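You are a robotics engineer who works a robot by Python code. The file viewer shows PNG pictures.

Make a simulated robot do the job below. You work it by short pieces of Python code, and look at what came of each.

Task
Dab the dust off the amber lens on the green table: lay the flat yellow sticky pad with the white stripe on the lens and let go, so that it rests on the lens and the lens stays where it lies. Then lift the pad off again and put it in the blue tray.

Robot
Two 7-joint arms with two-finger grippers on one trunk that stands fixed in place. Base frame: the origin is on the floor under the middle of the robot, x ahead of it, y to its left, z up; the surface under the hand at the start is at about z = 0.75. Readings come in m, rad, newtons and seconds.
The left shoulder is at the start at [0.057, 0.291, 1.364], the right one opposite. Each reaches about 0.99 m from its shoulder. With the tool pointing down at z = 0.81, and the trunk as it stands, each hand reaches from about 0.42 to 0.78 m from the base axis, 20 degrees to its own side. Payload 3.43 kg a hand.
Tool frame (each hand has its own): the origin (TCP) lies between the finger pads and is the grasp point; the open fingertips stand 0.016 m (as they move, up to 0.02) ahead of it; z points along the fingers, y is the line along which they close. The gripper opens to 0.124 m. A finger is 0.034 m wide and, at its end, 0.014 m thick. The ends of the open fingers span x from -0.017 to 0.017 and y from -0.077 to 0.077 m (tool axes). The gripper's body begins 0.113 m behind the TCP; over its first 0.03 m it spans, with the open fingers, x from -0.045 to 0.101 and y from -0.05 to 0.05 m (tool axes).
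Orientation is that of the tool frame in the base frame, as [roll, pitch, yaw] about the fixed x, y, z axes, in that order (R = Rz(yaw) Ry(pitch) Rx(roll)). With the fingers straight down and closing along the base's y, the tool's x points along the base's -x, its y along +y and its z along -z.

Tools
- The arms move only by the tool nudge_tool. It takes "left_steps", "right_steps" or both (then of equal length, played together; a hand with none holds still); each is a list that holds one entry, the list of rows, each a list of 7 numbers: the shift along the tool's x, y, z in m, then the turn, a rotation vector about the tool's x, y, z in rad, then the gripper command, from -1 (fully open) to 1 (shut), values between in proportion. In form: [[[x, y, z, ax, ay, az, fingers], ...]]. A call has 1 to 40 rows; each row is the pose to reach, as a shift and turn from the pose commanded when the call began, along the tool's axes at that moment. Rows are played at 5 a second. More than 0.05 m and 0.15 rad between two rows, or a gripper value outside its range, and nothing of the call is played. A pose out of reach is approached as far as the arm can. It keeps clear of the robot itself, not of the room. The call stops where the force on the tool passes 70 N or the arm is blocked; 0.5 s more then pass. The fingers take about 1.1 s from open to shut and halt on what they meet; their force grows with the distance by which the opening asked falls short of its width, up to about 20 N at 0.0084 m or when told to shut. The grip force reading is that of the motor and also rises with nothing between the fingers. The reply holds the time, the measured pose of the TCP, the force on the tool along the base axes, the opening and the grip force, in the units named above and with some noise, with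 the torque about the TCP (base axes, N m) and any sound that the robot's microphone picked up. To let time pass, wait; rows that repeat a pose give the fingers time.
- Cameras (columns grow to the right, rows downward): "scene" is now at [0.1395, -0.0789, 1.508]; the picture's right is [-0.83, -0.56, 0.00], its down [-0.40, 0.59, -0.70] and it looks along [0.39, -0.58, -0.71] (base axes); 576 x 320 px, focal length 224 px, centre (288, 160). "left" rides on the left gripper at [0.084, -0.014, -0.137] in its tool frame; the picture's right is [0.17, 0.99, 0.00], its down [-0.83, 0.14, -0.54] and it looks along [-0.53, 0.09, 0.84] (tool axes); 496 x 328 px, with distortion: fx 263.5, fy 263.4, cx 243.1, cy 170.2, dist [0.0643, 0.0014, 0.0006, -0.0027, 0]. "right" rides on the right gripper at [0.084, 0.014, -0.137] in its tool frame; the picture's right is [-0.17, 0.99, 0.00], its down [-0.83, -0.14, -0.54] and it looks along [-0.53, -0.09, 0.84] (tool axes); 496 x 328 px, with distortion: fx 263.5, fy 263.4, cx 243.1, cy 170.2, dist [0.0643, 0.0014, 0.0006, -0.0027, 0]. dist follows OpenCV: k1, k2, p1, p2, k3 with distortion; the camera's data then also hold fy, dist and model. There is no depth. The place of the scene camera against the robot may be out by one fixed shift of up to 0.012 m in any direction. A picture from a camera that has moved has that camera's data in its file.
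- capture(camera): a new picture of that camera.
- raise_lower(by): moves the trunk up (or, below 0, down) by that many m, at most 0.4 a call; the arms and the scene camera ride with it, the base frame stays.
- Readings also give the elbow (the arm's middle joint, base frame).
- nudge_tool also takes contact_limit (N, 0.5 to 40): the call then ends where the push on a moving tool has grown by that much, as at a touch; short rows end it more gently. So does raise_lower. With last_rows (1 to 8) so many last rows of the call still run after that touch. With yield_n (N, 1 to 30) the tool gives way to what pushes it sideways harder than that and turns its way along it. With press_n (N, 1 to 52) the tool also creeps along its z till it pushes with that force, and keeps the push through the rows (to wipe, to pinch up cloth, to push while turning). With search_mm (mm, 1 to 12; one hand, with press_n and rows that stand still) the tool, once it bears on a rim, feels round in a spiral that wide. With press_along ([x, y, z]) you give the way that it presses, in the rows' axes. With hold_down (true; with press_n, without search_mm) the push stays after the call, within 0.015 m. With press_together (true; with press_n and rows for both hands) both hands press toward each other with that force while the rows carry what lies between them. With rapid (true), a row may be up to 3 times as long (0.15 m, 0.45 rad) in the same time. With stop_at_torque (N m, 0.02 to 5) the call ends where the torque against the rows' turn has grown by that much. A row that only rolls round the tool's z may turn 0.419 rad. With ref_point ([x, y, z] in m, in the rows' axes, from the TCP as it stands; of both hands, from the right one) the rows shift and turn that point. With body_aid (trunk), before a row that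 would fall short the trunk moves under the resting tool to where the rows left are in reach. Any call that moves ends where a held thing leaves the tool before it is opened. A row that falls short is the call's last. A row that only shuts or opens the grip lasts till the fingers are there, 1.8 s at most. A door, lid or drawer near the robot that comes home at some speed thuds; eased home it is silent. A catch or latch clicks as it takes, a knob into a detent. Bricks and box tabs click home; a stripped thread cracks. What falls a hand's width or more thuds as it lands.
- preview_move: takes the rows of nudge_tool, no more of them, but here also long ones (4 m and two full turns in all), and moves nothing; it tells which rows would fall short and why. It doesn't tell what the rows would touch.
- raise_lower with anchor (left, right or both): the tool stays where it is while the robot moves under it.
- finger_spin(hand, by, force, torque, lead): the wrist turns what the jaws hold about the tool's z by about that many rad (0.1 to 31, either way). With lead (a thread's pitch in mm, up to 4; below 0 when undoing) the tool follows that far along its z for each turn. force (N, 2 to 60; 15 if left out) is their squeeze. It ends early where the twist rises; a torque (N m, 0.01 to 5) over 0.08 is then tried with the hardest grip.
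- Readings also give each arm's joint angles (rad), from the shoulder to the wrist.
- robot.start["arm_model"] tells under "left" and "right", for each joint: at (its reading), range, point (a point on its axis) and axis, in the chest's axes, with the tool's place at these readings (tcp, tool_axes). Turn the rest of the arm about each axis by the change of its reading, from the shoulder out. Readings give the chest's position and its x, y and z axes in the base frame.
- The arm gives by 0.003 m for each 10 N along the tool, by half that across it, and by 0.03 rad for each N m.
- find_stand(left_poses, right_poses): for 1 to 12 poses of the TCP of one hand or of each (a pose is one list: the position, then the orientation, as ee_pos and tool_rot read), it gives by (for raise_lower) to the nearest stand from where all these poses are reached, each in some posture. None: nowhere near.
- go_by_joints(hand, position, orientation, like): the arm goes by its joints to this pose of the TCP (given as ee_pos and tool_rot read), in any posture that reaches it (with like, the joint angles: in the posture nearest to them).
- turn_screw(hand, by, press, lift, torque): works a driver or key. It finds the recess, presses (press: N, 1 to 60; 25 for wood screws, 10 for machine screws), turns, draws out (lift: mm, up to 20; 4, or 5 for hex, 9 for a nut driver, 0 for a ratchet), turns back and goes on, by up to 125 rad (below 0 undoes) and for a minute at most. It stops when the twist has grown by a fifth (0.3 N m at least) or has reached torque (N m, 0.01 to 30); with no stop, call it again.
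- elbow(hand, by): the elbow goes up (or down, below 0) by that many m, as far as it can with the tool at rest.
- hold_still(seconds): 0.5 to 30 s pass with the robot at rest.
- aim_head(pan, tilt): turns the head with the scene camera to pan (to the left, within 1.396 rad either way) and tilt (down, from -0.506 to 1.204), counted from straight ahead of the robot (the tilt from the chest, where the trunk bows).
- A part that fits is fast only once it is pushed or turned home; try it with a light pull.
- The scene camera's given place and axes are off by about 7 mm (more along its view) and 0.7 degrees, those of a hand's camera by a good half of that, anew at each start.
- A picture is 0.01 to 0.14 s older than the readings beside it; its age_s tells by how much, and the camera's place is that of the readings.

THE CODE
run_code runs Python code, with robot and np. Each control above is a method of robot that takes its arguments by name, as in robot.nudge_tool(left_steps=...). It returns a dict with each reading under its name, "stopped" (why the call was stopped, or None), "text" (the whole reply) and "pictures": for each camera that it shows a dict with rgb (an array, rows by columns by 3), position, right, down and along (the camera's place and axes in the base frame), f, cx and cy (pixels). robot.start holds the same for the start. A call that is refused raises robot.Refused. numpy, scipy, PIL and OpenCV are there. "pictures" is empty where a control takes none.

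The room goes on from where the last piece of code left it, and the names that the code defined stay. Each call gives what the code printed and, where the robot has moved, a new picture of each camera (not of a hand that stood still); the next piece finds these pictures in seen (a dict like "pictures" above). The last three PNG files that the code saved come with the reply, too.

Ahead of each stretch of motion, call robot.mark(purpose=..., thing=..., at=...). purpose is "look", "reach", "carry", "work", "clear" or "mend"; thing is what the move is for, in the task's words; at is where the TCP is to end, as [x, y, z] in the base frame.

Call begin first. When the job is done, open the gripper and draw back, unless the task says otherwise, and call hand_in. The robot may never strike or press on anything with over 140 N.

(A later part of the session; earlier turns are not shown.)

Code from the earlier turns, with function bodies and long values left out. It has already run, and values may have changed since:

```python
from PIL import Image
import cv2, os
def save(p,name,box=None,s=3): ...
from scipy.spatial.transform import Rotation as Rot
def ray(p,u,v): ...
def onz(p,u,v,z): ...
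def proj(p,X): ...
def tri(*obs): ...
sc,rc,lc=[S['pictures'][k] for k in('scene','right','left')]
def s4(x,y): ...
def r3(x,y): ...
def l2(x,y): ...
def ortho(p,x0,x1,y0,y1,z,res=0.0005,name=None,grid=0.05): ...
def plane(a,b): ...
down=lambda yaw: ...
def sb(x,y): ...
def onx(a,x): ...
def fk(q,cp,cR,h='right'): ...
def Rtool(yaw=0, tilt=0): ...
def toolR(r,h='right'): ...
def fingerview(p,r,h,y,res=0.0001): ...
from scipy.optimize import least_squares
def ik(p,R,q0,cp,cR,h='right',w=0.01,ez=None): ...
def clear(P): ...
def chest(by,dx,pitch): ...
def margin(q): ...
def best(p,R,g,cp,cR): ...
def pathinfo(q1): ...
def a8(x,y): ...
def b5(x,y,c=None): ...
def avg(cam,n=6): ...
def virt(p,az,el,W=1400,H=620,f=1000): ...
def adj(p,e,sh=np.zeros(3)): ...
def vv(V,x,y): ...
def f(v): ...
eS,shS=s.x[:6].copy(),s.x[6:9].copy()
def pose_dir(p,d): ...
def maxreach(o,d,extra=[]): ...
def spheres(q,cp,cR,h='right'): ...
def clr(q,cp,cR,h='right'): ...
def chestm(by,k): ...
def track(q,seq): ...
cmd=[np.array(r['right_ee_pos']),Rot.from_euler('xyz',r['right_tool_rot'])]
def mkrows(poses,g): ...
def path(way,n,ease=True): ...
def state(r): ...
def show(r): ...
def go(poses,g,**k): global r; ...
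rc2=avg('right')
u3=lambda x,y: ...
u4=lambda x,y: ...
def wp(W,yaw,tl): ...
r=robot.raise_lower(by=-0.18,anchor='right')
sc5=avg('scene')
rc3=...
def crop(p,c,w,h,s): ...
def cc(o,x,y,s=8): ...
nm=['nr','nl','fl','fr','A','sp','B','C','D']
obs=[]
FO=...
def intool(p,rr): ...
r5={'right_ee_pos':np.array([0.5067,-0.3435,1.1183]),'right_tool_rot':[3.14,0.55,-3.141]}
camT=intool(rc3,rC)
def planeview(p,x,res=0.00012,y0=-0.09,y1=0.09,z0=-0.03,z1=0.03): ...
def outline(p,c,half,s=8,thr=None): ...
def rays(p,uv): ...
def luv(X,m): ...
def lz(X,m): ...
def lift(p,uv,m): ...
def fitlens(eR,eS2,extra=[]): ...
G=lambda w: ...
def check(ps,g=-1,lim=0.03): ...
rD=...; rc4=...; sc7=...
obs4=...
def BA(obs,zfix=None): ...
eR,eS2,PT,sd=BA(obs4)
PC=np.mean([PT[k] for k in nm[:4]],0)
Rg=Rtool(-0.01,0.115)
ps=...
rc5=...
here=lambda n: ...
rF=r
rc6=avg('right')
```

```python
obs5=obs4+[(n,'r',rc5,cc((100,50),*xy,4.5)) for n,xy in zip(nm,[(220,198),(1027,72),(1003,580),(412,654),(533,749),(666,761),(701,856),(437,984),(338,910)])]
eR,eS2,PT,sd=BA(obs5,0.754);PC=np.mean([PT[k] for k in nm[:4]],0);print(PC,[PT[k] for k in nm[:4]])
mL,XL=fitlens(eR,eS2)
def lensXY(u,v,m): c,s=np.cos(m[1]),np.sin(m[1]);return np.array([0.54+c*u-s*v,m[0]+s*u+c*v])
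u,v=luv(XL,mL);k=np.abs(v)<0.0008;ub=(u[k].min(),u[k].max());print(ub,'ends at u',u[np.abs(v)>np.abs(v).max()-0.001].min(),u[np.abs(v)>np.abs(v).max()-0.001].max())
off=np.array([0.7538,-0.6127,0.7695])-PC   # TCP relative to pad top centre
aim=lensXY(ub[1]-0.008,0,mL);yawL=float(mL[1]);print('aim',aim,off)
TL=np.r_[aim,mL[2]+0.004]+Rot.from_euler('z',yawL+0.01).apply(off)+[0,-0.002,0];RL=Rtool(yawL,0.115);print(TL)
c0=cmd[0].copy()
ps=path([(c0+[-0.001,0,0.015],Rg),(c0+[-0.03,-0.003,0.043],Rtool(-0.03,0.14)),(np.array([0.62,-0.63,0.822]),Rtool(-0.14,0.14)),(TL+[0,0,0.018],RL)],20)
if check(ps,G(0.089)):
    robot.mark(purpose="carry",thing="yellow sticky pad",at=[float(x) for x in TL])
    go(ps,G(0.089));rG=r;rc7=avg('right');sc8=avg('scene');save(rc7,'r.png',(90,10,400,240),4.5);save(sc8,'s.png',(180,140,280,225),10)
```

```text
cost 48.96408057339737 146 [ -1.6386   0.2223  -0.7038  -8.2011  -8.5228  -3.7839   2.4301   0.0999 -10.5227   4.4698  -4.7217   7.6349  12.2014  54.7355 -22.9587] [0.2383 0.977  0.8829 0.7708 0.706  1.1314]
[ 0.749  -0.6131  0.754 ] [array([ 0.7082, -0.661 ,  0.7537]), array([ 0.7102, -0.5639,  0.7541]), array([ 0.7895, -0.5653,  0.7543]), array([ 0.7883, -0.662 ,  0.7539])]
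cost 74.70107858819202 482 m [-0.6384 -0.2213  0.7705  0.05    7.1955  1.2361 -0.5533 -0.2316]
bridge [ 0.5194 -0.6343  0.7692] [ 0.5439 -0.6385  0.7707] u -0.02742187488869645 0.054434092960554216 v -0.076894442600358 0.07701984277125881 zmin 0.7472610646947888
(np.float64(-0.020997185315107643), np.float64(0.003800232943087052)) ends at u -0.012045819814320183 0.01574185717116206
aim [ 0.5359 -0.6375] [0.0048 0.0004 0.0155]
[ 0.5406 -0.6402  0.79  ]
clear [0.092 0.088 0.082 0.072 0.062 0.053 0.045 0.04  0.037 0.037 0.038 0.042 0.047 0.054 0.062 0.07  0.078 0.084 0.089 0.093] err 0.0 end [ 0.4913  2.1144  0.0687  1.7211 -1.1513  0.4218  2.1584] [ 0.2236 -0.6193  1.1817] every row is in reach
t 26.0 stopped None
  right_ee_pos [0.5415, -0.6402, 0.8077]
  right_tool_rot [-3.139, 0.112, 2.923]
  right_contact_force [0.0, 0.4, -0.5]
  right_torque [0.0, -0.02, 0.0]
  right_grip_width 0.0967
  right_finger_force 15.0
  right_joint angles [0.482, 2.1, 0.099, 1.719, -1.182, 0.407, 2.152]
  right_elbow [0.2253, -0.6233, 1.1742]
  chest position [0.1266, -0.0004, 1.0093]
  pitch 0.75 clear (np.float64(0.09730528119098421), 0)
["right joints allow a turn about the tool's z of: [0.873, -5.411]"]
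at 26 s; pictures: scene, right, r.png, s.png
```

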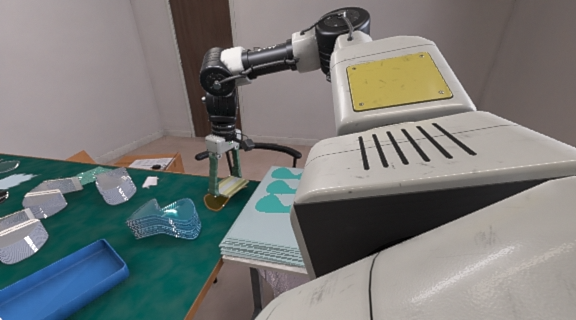

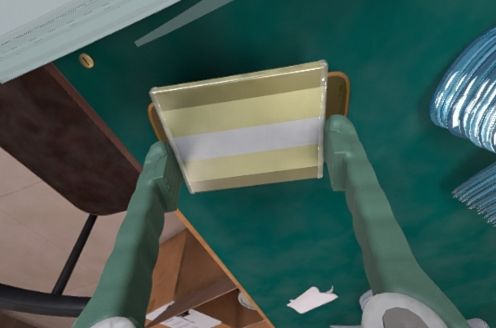

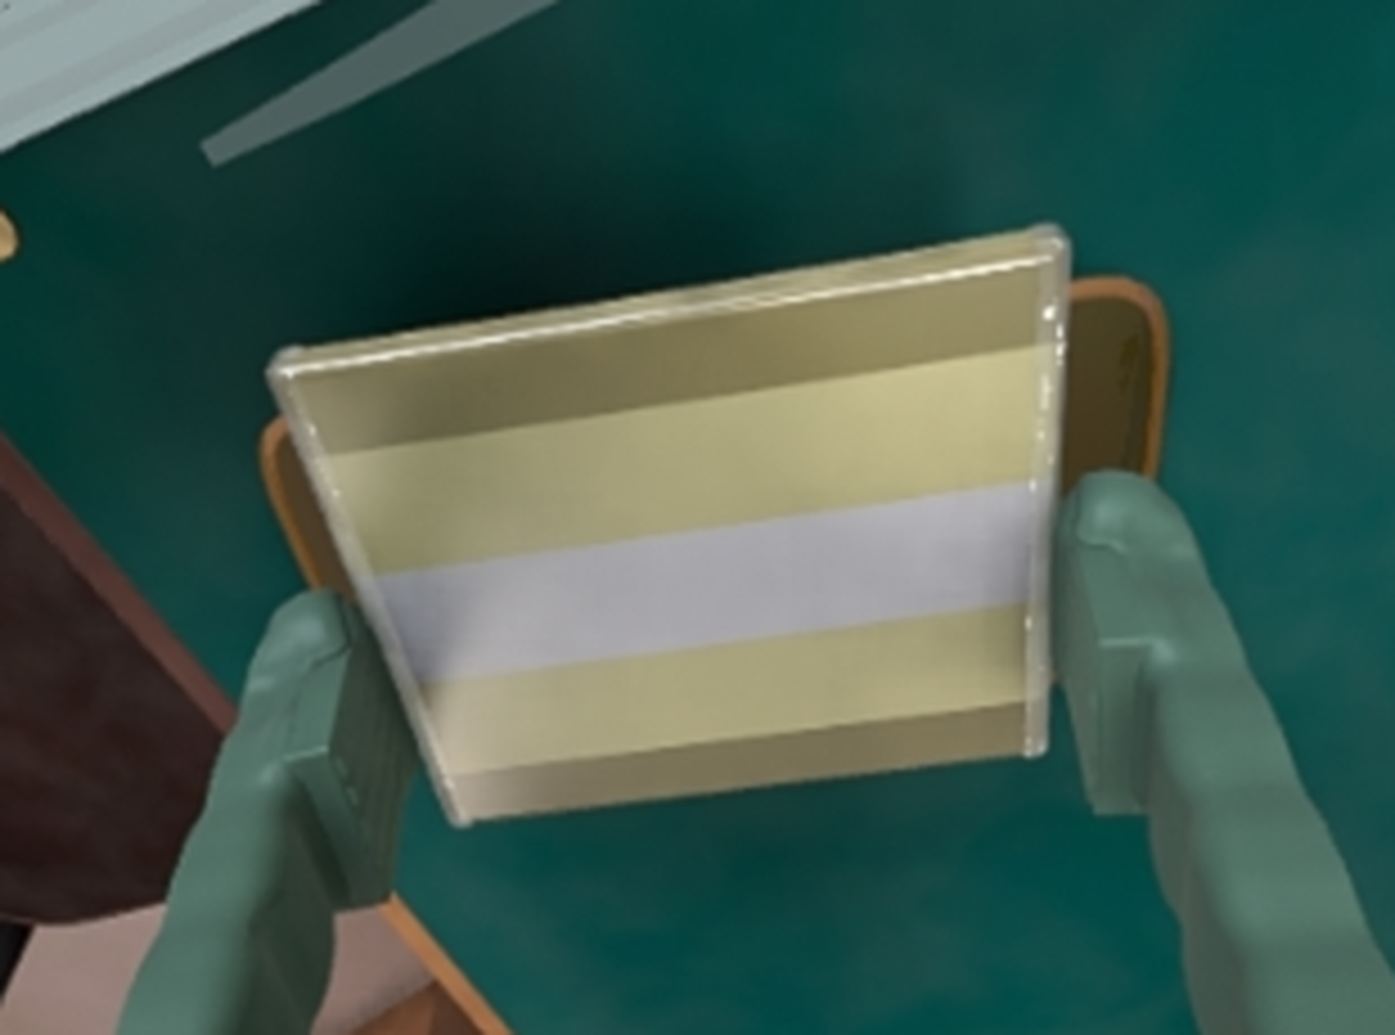

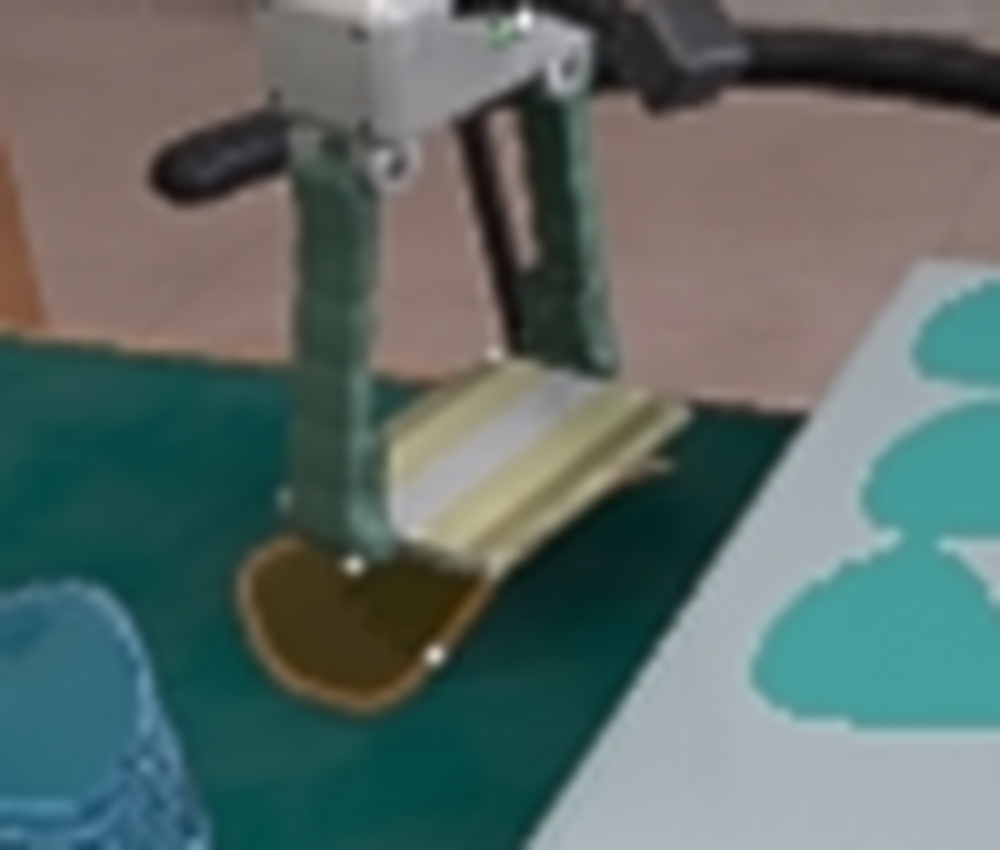

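```python
ex=np.array([cc((90,10),*xy,4.5) for xy in [(280,419),(265,432),(259,458),(280,520),(308,585),(1080,280),(1115,276),(1150,290),(1169,325),(1168,390),(1159,470)]])
mL,XL=fitlens(eR,eS2,[(rc7,np.repeat(ex,4,0))])
h=adj(rc7,eR);im=np.array(Image.open('r.png'))
for uv in proj(h,XL[::20]): cv2.circle(im,tuple(int(x) for x in ((uv-[90,10]+.5)*4.5)),2,(255,0,0),-1)
padT=Rot.from_euler('xyz',rF['right_tool_rot']).inv().apply(np.array([PT[k] for k in nm[:4]])-[0.7538,-0.6127,0.7695])
padW=Rot.from_euler('xyz',rG['right_tool_rot']).apply(padT)+rG['right_ee_pos']
for uv in proj(h,padW): cv2.circle(im,tuple(int(x) for x in ((uv-[90,10]+.5)*4.5)),4,(0,0,255),-1)
Image.fromarray(im).save('r.png');print(padW,padW.mean(0),luv(padW.mean(0)[None],mL))
u,v=luv(XL,mL);k=np.abs(v)<0.0008;print(u[k].min(),u[k].max())
print('screw',tri((adj(rc3,eR),108.7,30.7),(h,86.3,60.7)))
```

```text
cost 147.92208123446315 526 m [-0.6384 -0.2212  0.7672  0.1614  7.0247  4.699  -0.4616 -0.6857]
bridge [ 0.5225 -0.6351  0.7636] [ 0.5456 -0.6389  0.7681] u -0.02384858891648231 0.05663203443943497 v -0.07805227735912365 0.0780344770180734 zmin 0.7427572904148281
[[ 0.4868 -0.678   0.7922]
 [ 0.5089 -0.5834  0.7923]
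 [ 0.5862 -0.6013  0.7923]
 [ 0.5649 -0.6957  0.7922]] [ 0.5367 -0.6396  0.7922] (array([-0.003]), array([-0.0018]))
-0.017832087996387445 0.005581831475485413
screw (array([ 0.4653, -0.7253,  0.744 ]), [0.0002, 0.0002])
at 26 s; pictures: r.png
```

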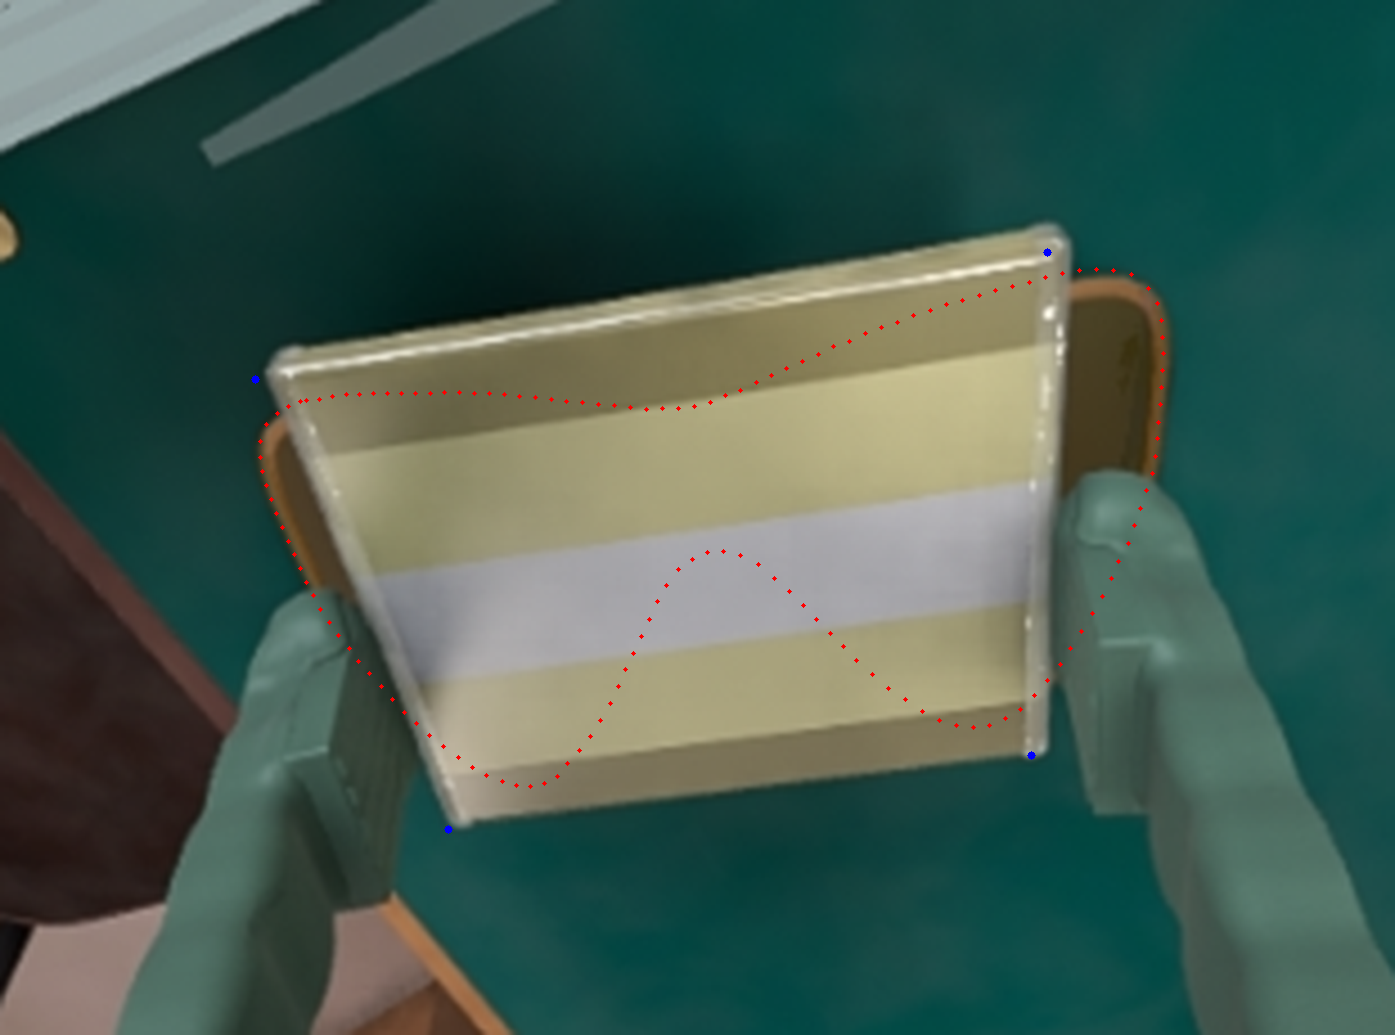

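```python
pw=np.array([onz(h,*cc((90,10),*xy,4.5),0.7922) for xy in [(267,375),(1070,248),(1048,753),(459,828)]]);print(pw,pw.mean(0),luv(pw.mean(0)[None],mL))
le=np.array([onz(h,*e,0.749) for e in ex]);uu,vv_=luv(le,mL);print(uu,vv_,(vv_.min()+vv_.max())/2)
pu,pv_=[x[0] for x in luv(pw.mean(0)[None],mL)]
d=lensXY(-0.0025,(vv_.min()+vv_.max())/2,mL)-lensXY(pu,pv_,mL);print('trim',d)
xy=cmd[0][:2]+d
ps=path([(np.r_[xy,0.798],RL)],3,False)+[(np.r_[xy,z],RL) for z in np.arange(0.7972,0.7815,-0.0008)]
if np.linalg.norm(d)<0.005 and check(ps,G(0.089)):
    go(ps,G(0.089),contact_limit=1.5);rH=r;rc8=avg('right');sc9=avg('scene');save(rc8,'r.png',(90,10,400,240),4.5);save(sc9,'s.png',(180,140,280,225),10);print(rc8['position']-rc7['position'])
```

```text
[[ 0.4869 -0.6763  0.7922]
 [ 0.5096 -0.5808  0.7922]
 [ 0.5869 -0.5987  0.7922]
 [ 0.5653 -0.6937  0.7922]] [ 0.5372 -0.6374  0.7922] (array([-0.003]), array([0.0004]))
[-0.0202 -0.0184 -0.014  -0.0021  0.0116 -0.021  -0.0206 -0.0175 -0.0113 -0.0002  0.0144] [-0.068  -0.0714 -0.0742 -0.0754 -0.0757  0.0624  0.0677  0.0731  0.0765  0.0774  0.0773] 0.0008576582433829291
trim [0.0006 0.0003]
clear [0.1   0.102 0.103 0.103 0.103 0.104 0.104 0.104 0.105 0.105 0.105 0.106 0.106 0.106 0.107 0.107 0.107 0.108 0.108 0.108 0.109 0.109 0.109] err 0.0 end [ 0.4476  2.0671  0.0954  1.7309 -1.1458  0.3646  2.1634] [ 0.2272 -0.6283  1.1635] every row is in reach
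t 28.7 stopped stopped in row 11 (right hand): the force on the tool changed by as much as was asked; the commanded pose now lies on the row's line, as far along as the tool got
  right_ee_pos [0.5418, -0.6395, 0.7939]
  right_tool_rot [-3.137, 0.112, 2.923]
  right_contact_force [0.0, -0.3, 1.7]
  right_torque [0.02, 0.04, -0.02]
  right_grip_width 0.0967
  right_finger_force 15.6
  right_joint angles [0.459, 2.084, 0.101, 1.724, -1.162, 0.384, 2.161]
  right_elbow [0.2244, -0.6233, 1.1717]
  chest position [0.1267, -0.0003, 1.0093]
  pitch 0.75 clear (np.float64(0.10279909008828088), 0)
["right joints allow a turn about the tool's z of: [0.873, -5.411]", "stopped in row 11 (right hand): the force on the tool changed by as much as was asked; the commanded pose now lies on the row's line, as far along as the tool got"]
[ 0.0005  0.0012 -0.0149]
at 29 s; pictures: scene, right, r.png, s.png
```

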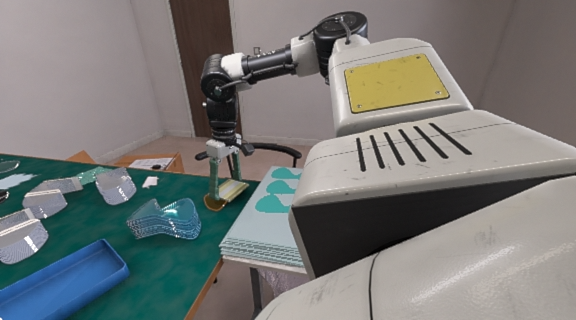

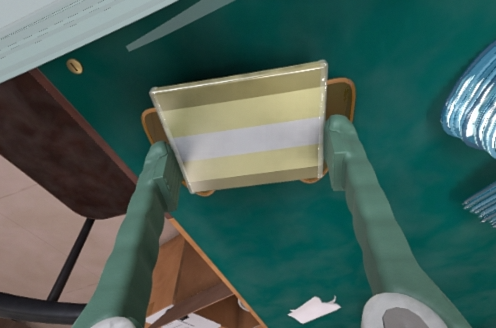

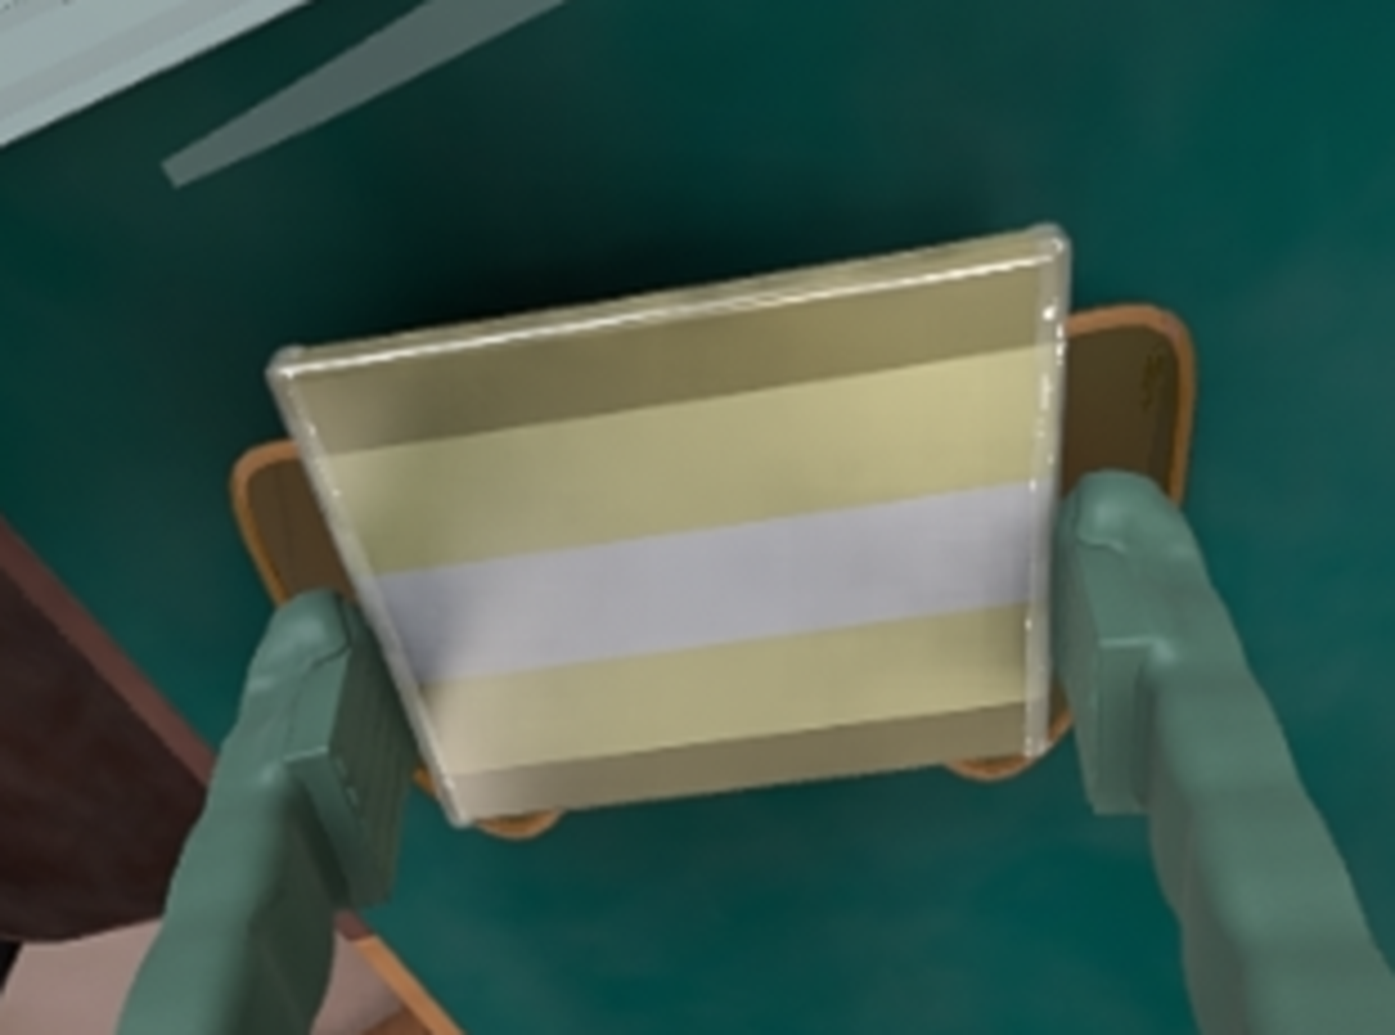

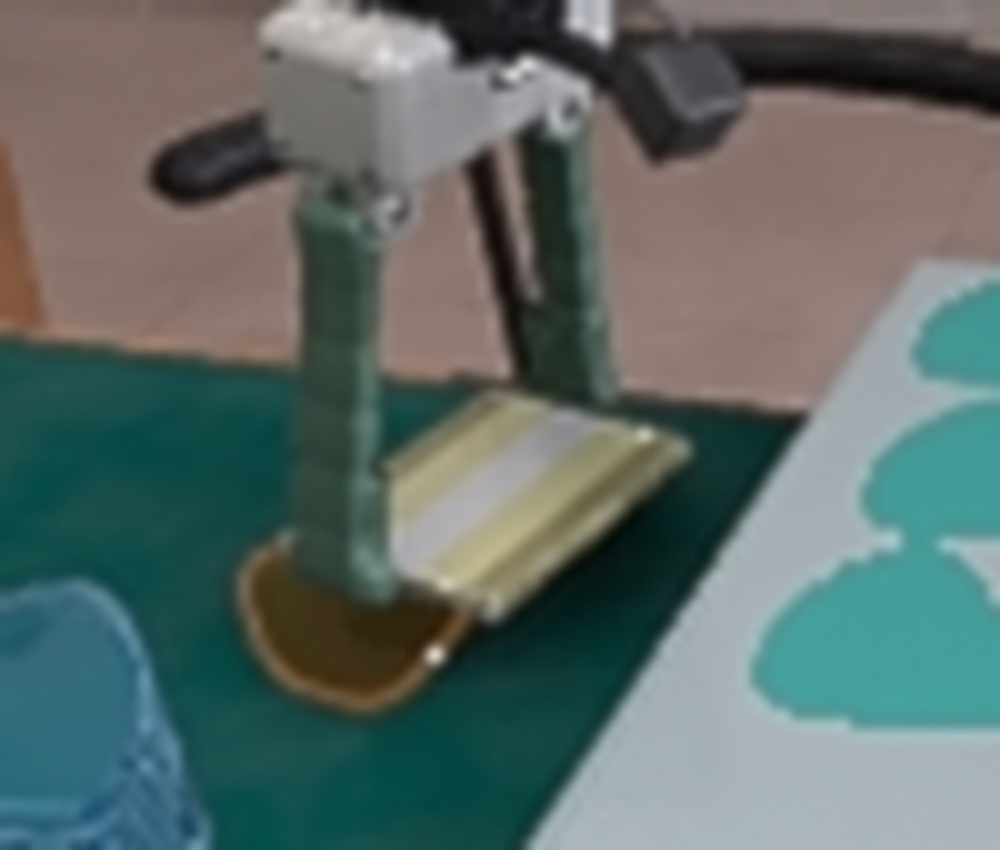

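```python
cmd[:]=[np.r_[xy,0.7928],RL]
robot.mark(purpose="clear",thing="yellow sticky pad",at=[float(xy[0]),float(xy[1]),0.84])
ps=here(5)+path([(np.r_[xy,0.84],RL)],6)
gs=[G(w) for w in (0.095,0.101,0.108,0.116,0.124)]+[-1]*6
if check(ps,gs):
    go(ps,gs);a1=robot.capture(camera='right')['pictures']['right']
    r=robot.hold_still(seconds=2.0);rI=r;rc9=avg('right');sc10=avg('scene');save(rc9,'r.png',(90,0,400,230),4.5);save(sc10,'s.png',(180,140,280,225),10)
    print(np.abs(np.asarray(a1['rgb'],float)-rc9['rgb'])[30:180,140:350].mean())
```

```text
clear [0.105 0.105 0.105 0.105 0.105 0.103 0.1   0.095 0.09  0.086 0.084] err 0.0 end [ 0.5185  2.1372  0.1061  1.6903 -1.2212  0.4673  2.1274] [ 0.2205 -0.6141  1.192 ] every row is in reach
t 31.3 stopped None
  right_ee_pos [0.5423, -0.639, 0.8418]
  right_tool_rot [-3.14, 0.122, 2.922]
  right_contact_force [-0.8, 0.0, -0.1]
  right_torque [-0.02, -0.01, 0.0]
  right_grip_width 0.124
  right_finger_force 0.0
  right_joint angles [0.529, 2.133, 0.11, 1.696, -1.227, 0.461, 2.129]
  right_elbow [0.2175, -0.614, 1.1918]
  chest position [0.1267, -0.0002, 1.0093]
  pitch 0.75 clear (np.float64(0.08607604424647526), 0)
["right joints allow a turn about the tool's z of: [0.873, -5.411]"]
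9.982518518518518
at 33 s; pictures: scene, right, r.png, s.png
```

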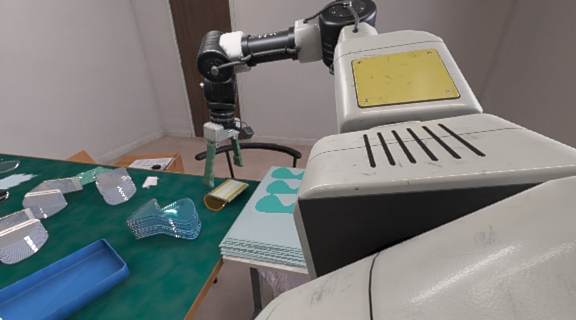

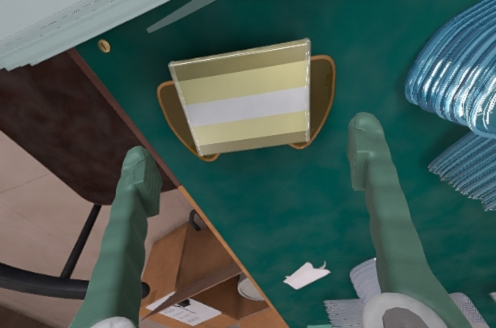

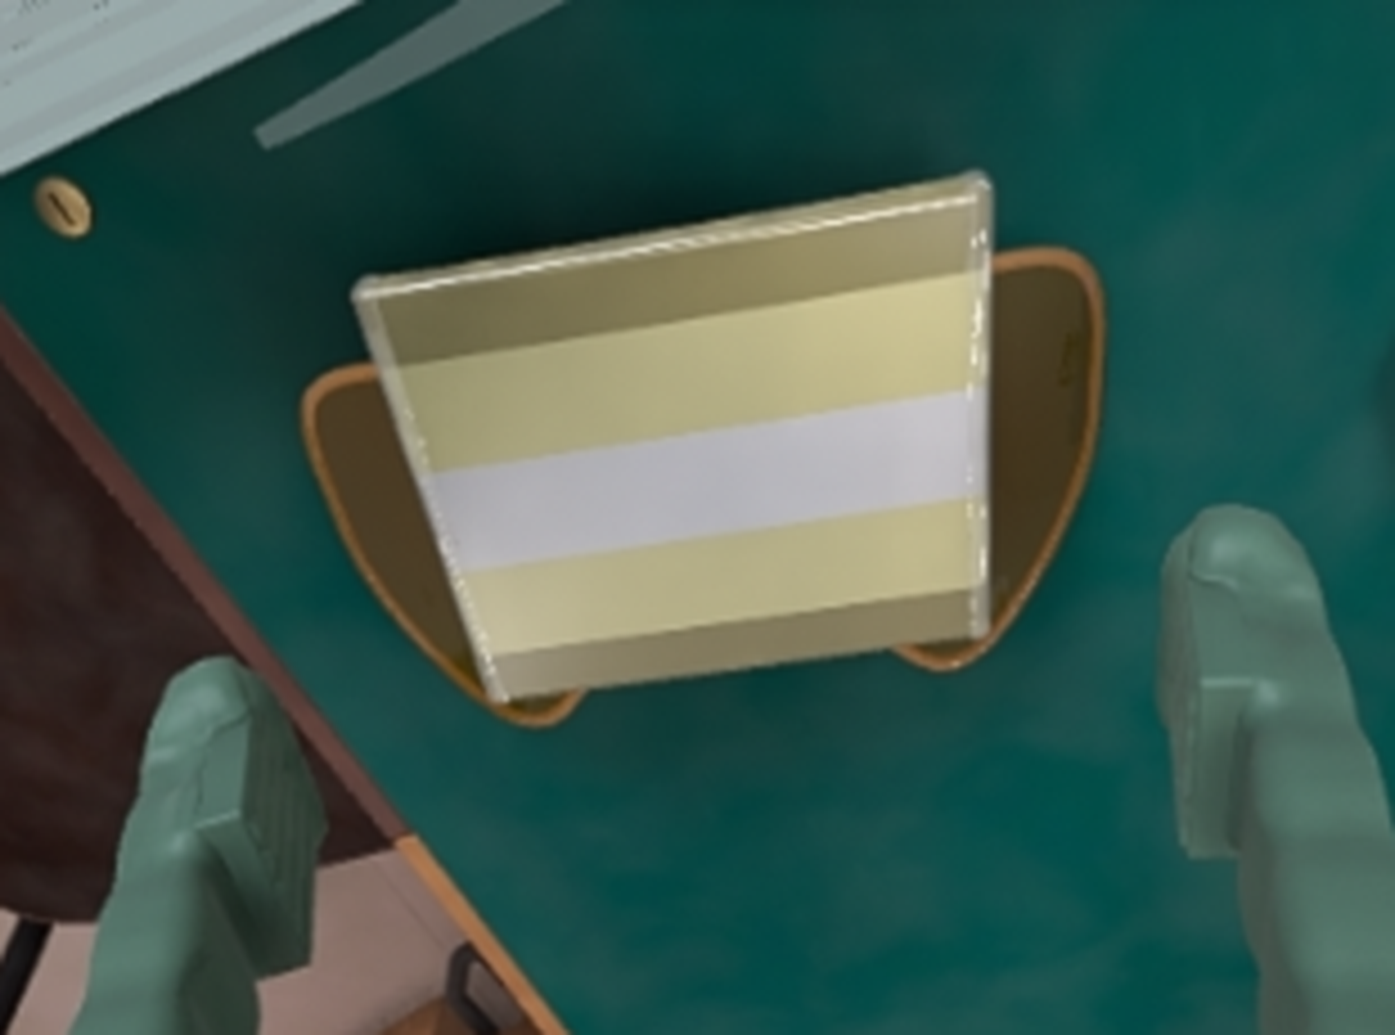

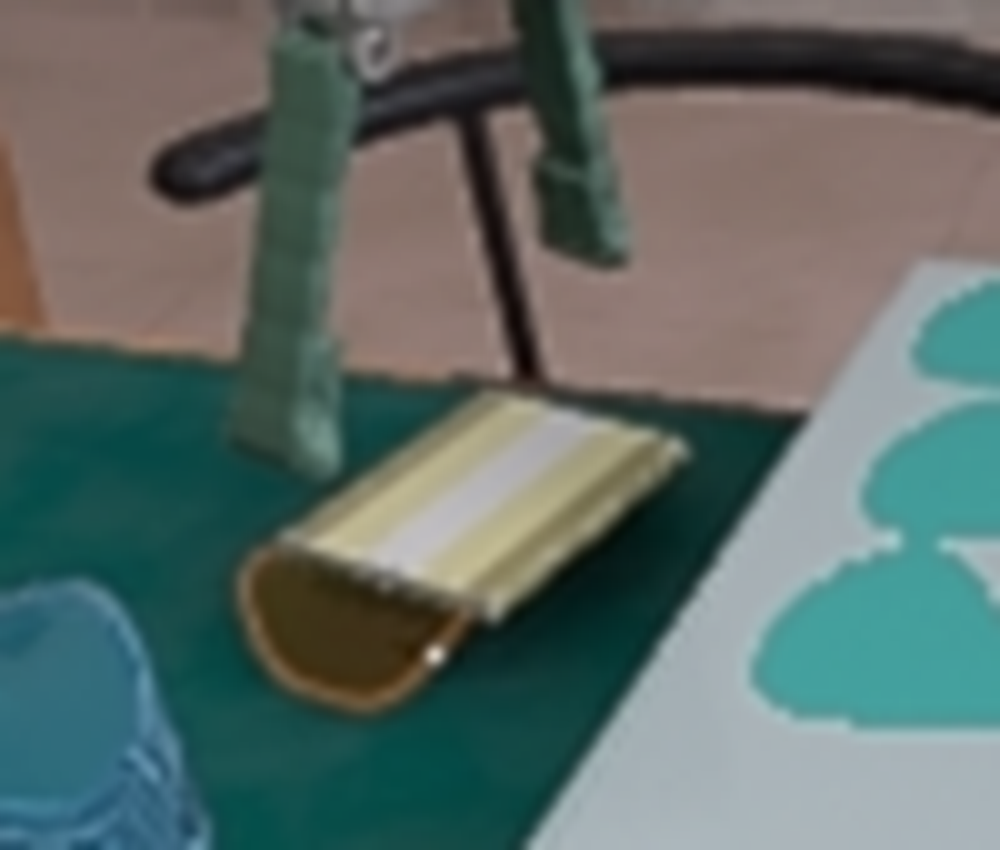

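```python
ims=[]
for p,rr in ((sc7,rD),(sc10,rI)):
    c=adj(p,eS2,shS);im=cv2.resize(p['rgb'],None,fx=2,fy=2,interpolation=cv2.INTER_CUBIC)
    for s_ in spheres(*state(rr))[0][3:]:
        uv=proj(c,s_[:3])[0]*2;cv2.circle(im,tuple(int(x) for x in uv),int(2*224*s_[3]/((s_[:3]-c['position'])@c['along'])),(255,0,0),1)
    ims.append(im)
Image.fromarray(np.vstack(ims)).save('m.png')
a=[ortho(p,0.45,0.85,-0.55,-0.13,z,0.0009) for z in (0.783,0.83) for p in (adj(rc,eR),adj(rc2,eR),adj(sc10,eS2,shS))]
Image.fromarray(np.vstack([np.hstack(a[:3]),np.hstack(a[3:])])).save('o1.png')
def Rt3(yaw,tl,roll=0): return Rot.from_euler('z',yaw)*Rot.from_euler('x',roll)*Rtool(0,tl)
qn,cpn,cRn=state(r)
def sim(way,n=30):
    ps=path([(np.array(w[:3]),Rt3(*w[3:])) for w in way],n,False);o=track(qn,[(p,R.as_matrix(),cpn,cRn) for p,R in ps])
    c=np.array([x[2][0] for x in o]);print('clear',c.min().round(3),c.argmin(),o[c.argmin()][2][1],o[c.argmin()][3],'err',round(max(x[1] for x in o),4),o[-1][0],robot.preview_move(right_steps=mkrows(ps,-1))['text'][:110])
for tl in (0.15,0.25):
    end=[(0.69,-0.285,0.815,-0.28,tl,0.04),(0.69,-0.285,0.772,-0.28,tl,0)]
    sim([(0.47,-0.56,0.825,0,tl+.05,0.1),(0.455,-0.43,0.825,0.1,tl+.05,0.15),(0.53,-0.31,0.825,0.05,tl+.05,0.15),(0.62,-0.29,0.825,-0.15,tl+.03,0.1)]+end)
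    for ro in (0.15,0.3):
        sim([(0.56,-0.59,0.89,-0.2,0.3,ro*.6),(0.62,-0.46,0.90,-0.2,0.4,ro),(0.675,-0.32,0.88,-0.25,0.3,ro*0.7)]+end)
```

```text
clear -0.03 20 0 [ 0.3162 -0.5145  1.2577] err 0.0001 [-0.3972  2.5656  1.1898  1.6624 -1.3612  0.1916  2.9084] every row is in reach
clear -0.031 20 0 [ 0.3309 -0.5002  1.2593] err 0.0 [-0.3971  2.5656  1.1897  1.6624 -1.3611  0.1916  2.9085] every row is in reach
clear -0.017 20 0 [ 0.3186 -0.5264  1.2454] err 0.0 [-0.3971  2.5656  1.1897  1.6624 -1.3611  0.1917  2.9085] every row is in reach
clear -0.03 19 0 [ 0.2879 -0.5315  1.26  ] err 0.0017 [-0.3729  2.5452  1.1683  1.7706 -1.3212  0.0841  2.9936] every row is in reach
clear -0.031 20 0 [ 0.3247 -0.5054  1.2595] err 0.0 [-0.3482  2.5539  1.1283  1.7753 -1.2903  0.099   3.002 ] every row is in reach
clear -0.017 20 0 [ 0.315  -0.5296  1.2449] err 0.0 [-0.3482  2.5539  1.1283  1.7753 -1.2903  0.099   3.002 ] every row is in reach
at 33 s; pictures: scene, m.png, o1.png
```

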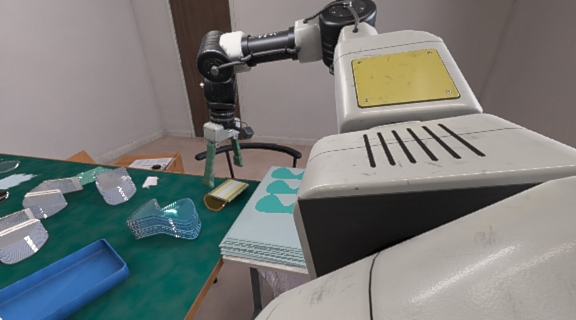

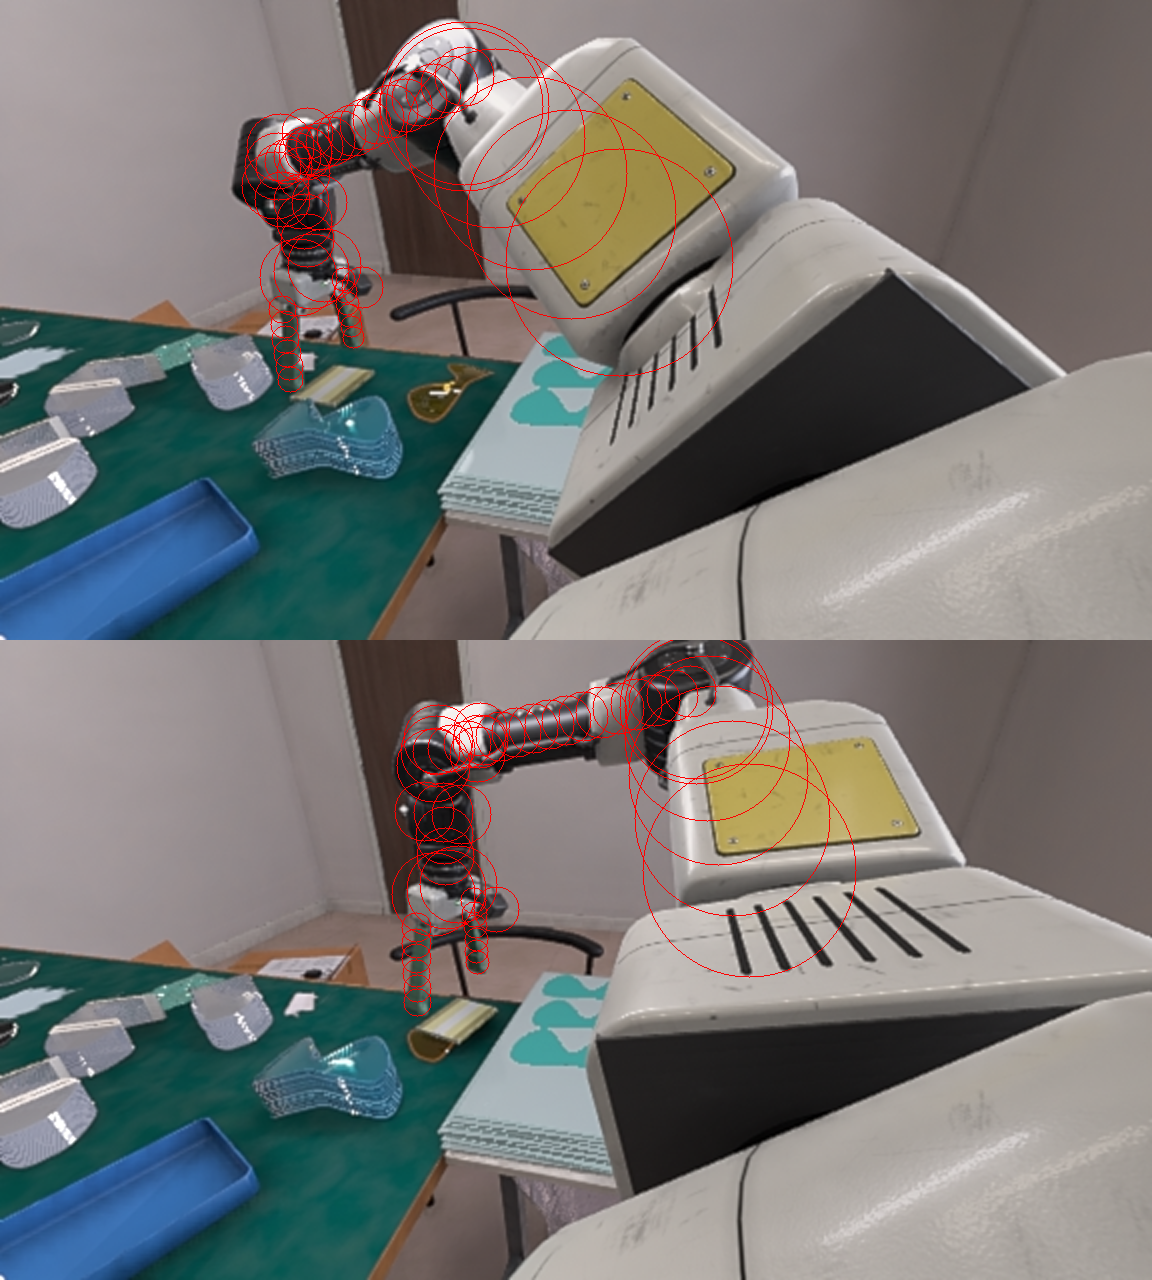

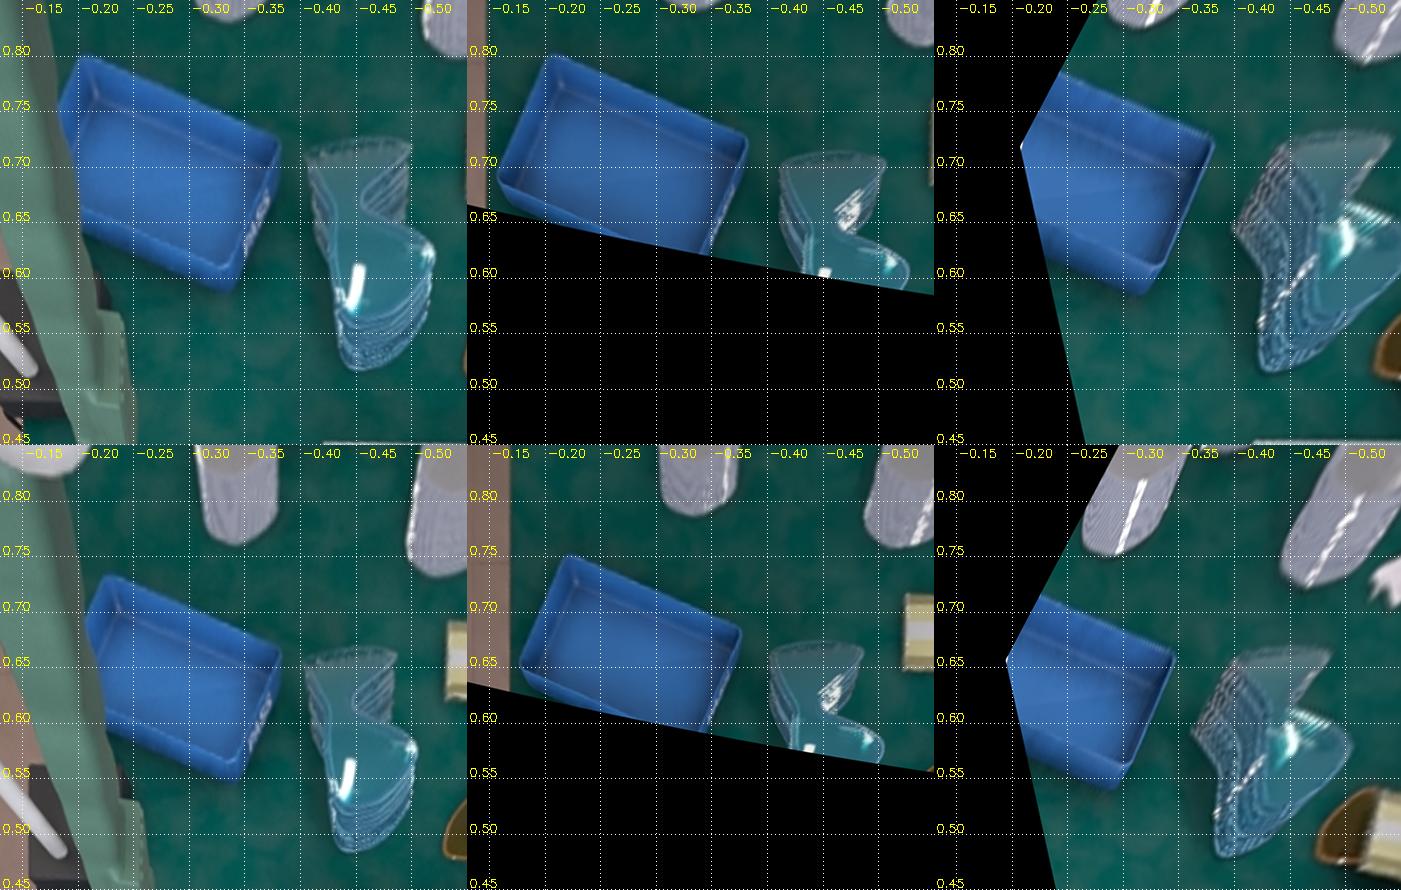

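```python
_sph=spheres
def spheres(q,cp,cR,h='right'):
    s,P,R=_sph(q,cp,cR,h);return np.vstack([s,[*(P[1]+0.68*(P[3]-P[1])),0.115,8]]),P,R
def sim2(lift_,drop,way,n=24):
    keep=list(cmd)
    ps=path([(np.array(lift_[:3]),Rt3(*lift_[3:]))],4,False);o=track(qn,[(p,R.as_matrix(),cpn,cRn) for p,R in ps]);q=o[-1][0];z0=o[-1][3][2]
    q,e=ik(ps[-1][0],ps[-1][1].as_matrix(),q,cpn,cRn,w=0.002,ez=z0-drop);q,e=ik(ps[-1][0],ps[-1][1].as_matrix(),q,cpn,cRn)
    cmd[:]=ps[-1];ps=path([(np.array(w[:3]),Rt3(*w[3:])) for w in way],n,False);cmd[:]=keep
    o=track(q,[(p,R.as_matrix(),cpn,cRn) for p,R in ps]);c=np.array([x[2][0] for x in o])
    print('elbow',z0.round(3),fk(q,cpn,cRn)[0][3],q,'\n  clear',c.min().round(3),c.argmin(),o[c.argmin()][2][1],o[c.argmin()][3],'err',round(max(x[1] for x in o),4),o[-1][0],'ez',np.array([x[3][2] for x in o[::3]]).round(2),np.min([margin(x[0]) for x in o],0).round(2))
tl=0.2
end=[(0.69,-0.283,0.82,-0.28,tl+0.03,0.06),(0.69,-0.283,0.772,-0.28,tl,0)]
for drop in (0.08,0.12,0.16):
    for ro in (0.1,0.2):
        sim2((0.56,-0.61,0.87,-0.2,0.35,ro*.5),drop,[(0.62,-0.46,0.895,-0.2,0.38,ro),(0.675,-0.32,0.88,-0.25,0.3,ro*0.8)]+end)
h2=adj(rc2,eR);c10=adj(sc10,eS2,shS)
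print(tri((h2,*proj(h2,[0.802,-0.205,0.783])[0]),(adj(rc,eR),*proj(adj(rc,eR),[0.801,-0.205,0.783])[0])),tri((h2,*proj(h2,[0.725,-0.382,0.783])[0]),(c10,*proj(c10,[0.725,-0.382,0.783])[0])))
```

```text
elbow 1.161 [ 0.1844 -0.6598  1.1024] [ 0.6226  1.8287  0.4391  1.8408 -1.4646  0.1847  2.1709] 
  clear -0.009 15 0 [ 0.3498 -0.5094  1.2366] err 0.0 [-0.363   2.5656  1.144   1.7224 -1.3115  0.1536  2.9638] ez [1.11 1.15 1.17 1.2  1.23 1.24 1.21 1.17] [0.79 0.   1.42 0.52 0.04 1.67 0.  ]
elbow 1.151 [ 0.1805 -0.6625  1.0942] [ 0.6515  1.8045  0.4238  1.816  -1.4636  0.213   2.1498] 
  clear -0.001 16 0 [ 0.3532 -0.5141  1.2291] err 0.0 [-0.363   2.5656  1.144   1.7225 -1.3115  0.1536  2.9638] ez [1.1  1.13 1.16 1.19 1.22 1.23 1.21 1.17] [0.79 0.   1.42 0.53 0.04 1.67 0.  ]
elbow 1.161 [ 0.184  -0.6597  1.1032] [ 0.6273  1.8309  0.4319  1.8414 -1.461   0.1862  2.1715] 
  clear -0.009 15 0 [ 0.3495 -0.5091  1.2371] err 0.0 [-0.363   2.5656  1.144   1.7224 -1.3115  0.1536  2.9638] ez [1.11 1.15 1.17 1.2  1.23 1.24 1.21 1.17] [0.79 0.   1.42 0.52 0.04 1.67 0.  ]
elbow 1.151 [ 0.18   -0.6623  1.0954] [ 0.6589  1.8078  0.4124  1.817  -1.4583  0.2154  2.1508] 
  clear -0.002 16 0 [ 0.3529 -0.5136  1.2299] err 0.0 [-0.363   2.5656  1.144   1.7225 -1.3115  0.1536  2.9638] ez [1.1  1.13 1.16 1.19 1.22 1.23 1.21 1.17] [0.79 0.   1.42 0.53 0.05 1.67 0.  ]
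elbow 1.161 [ 0.1836 -0.6594  1.1042] [ 0.6334  1.8339  0.4222  1.8422 -1.4563  0.1884  2.1724] 
  clear -0.01 15 0 [ 0.3492 -0.5086  1.2379] err 0.0 [-0.363   2.5656  1.144   1.7224 -1.3115  0.1536  2.9638] ez [1.12 1.15 1.18 1.21 1.23 1.24 1.21 1.17] [0.79 0.   1.42 0.52 0.05 1.67 0.  ]
elbow 1.151 [ 0.1794 -0.6619  1.097 ] [ 0.6682  1.8123  0.3977  1.8182 -1.4512  0.2187  2.1522] 
  clear -0.003 16 0 [ 0.3525 -0.5129  1.2309] err 0.0 [-0.363   2.5656  1.144   1.7225 -1.3115  0.1536  2.9638] ez [1.11 1.13 1.16 1.19 1.22 1.23 1.21 1.17] [0.79 0.   1.42 0.53 0.05 1.67 0.  ]
(array([ 0.8049, -0.2039,  0.7803]), [0.0002, 0.0002]) (array([ 0.7251, -0.382 ,  0.783 ]), [0.0, 0.0])
at 33 s; pictures: none, as the robot has not moved
```

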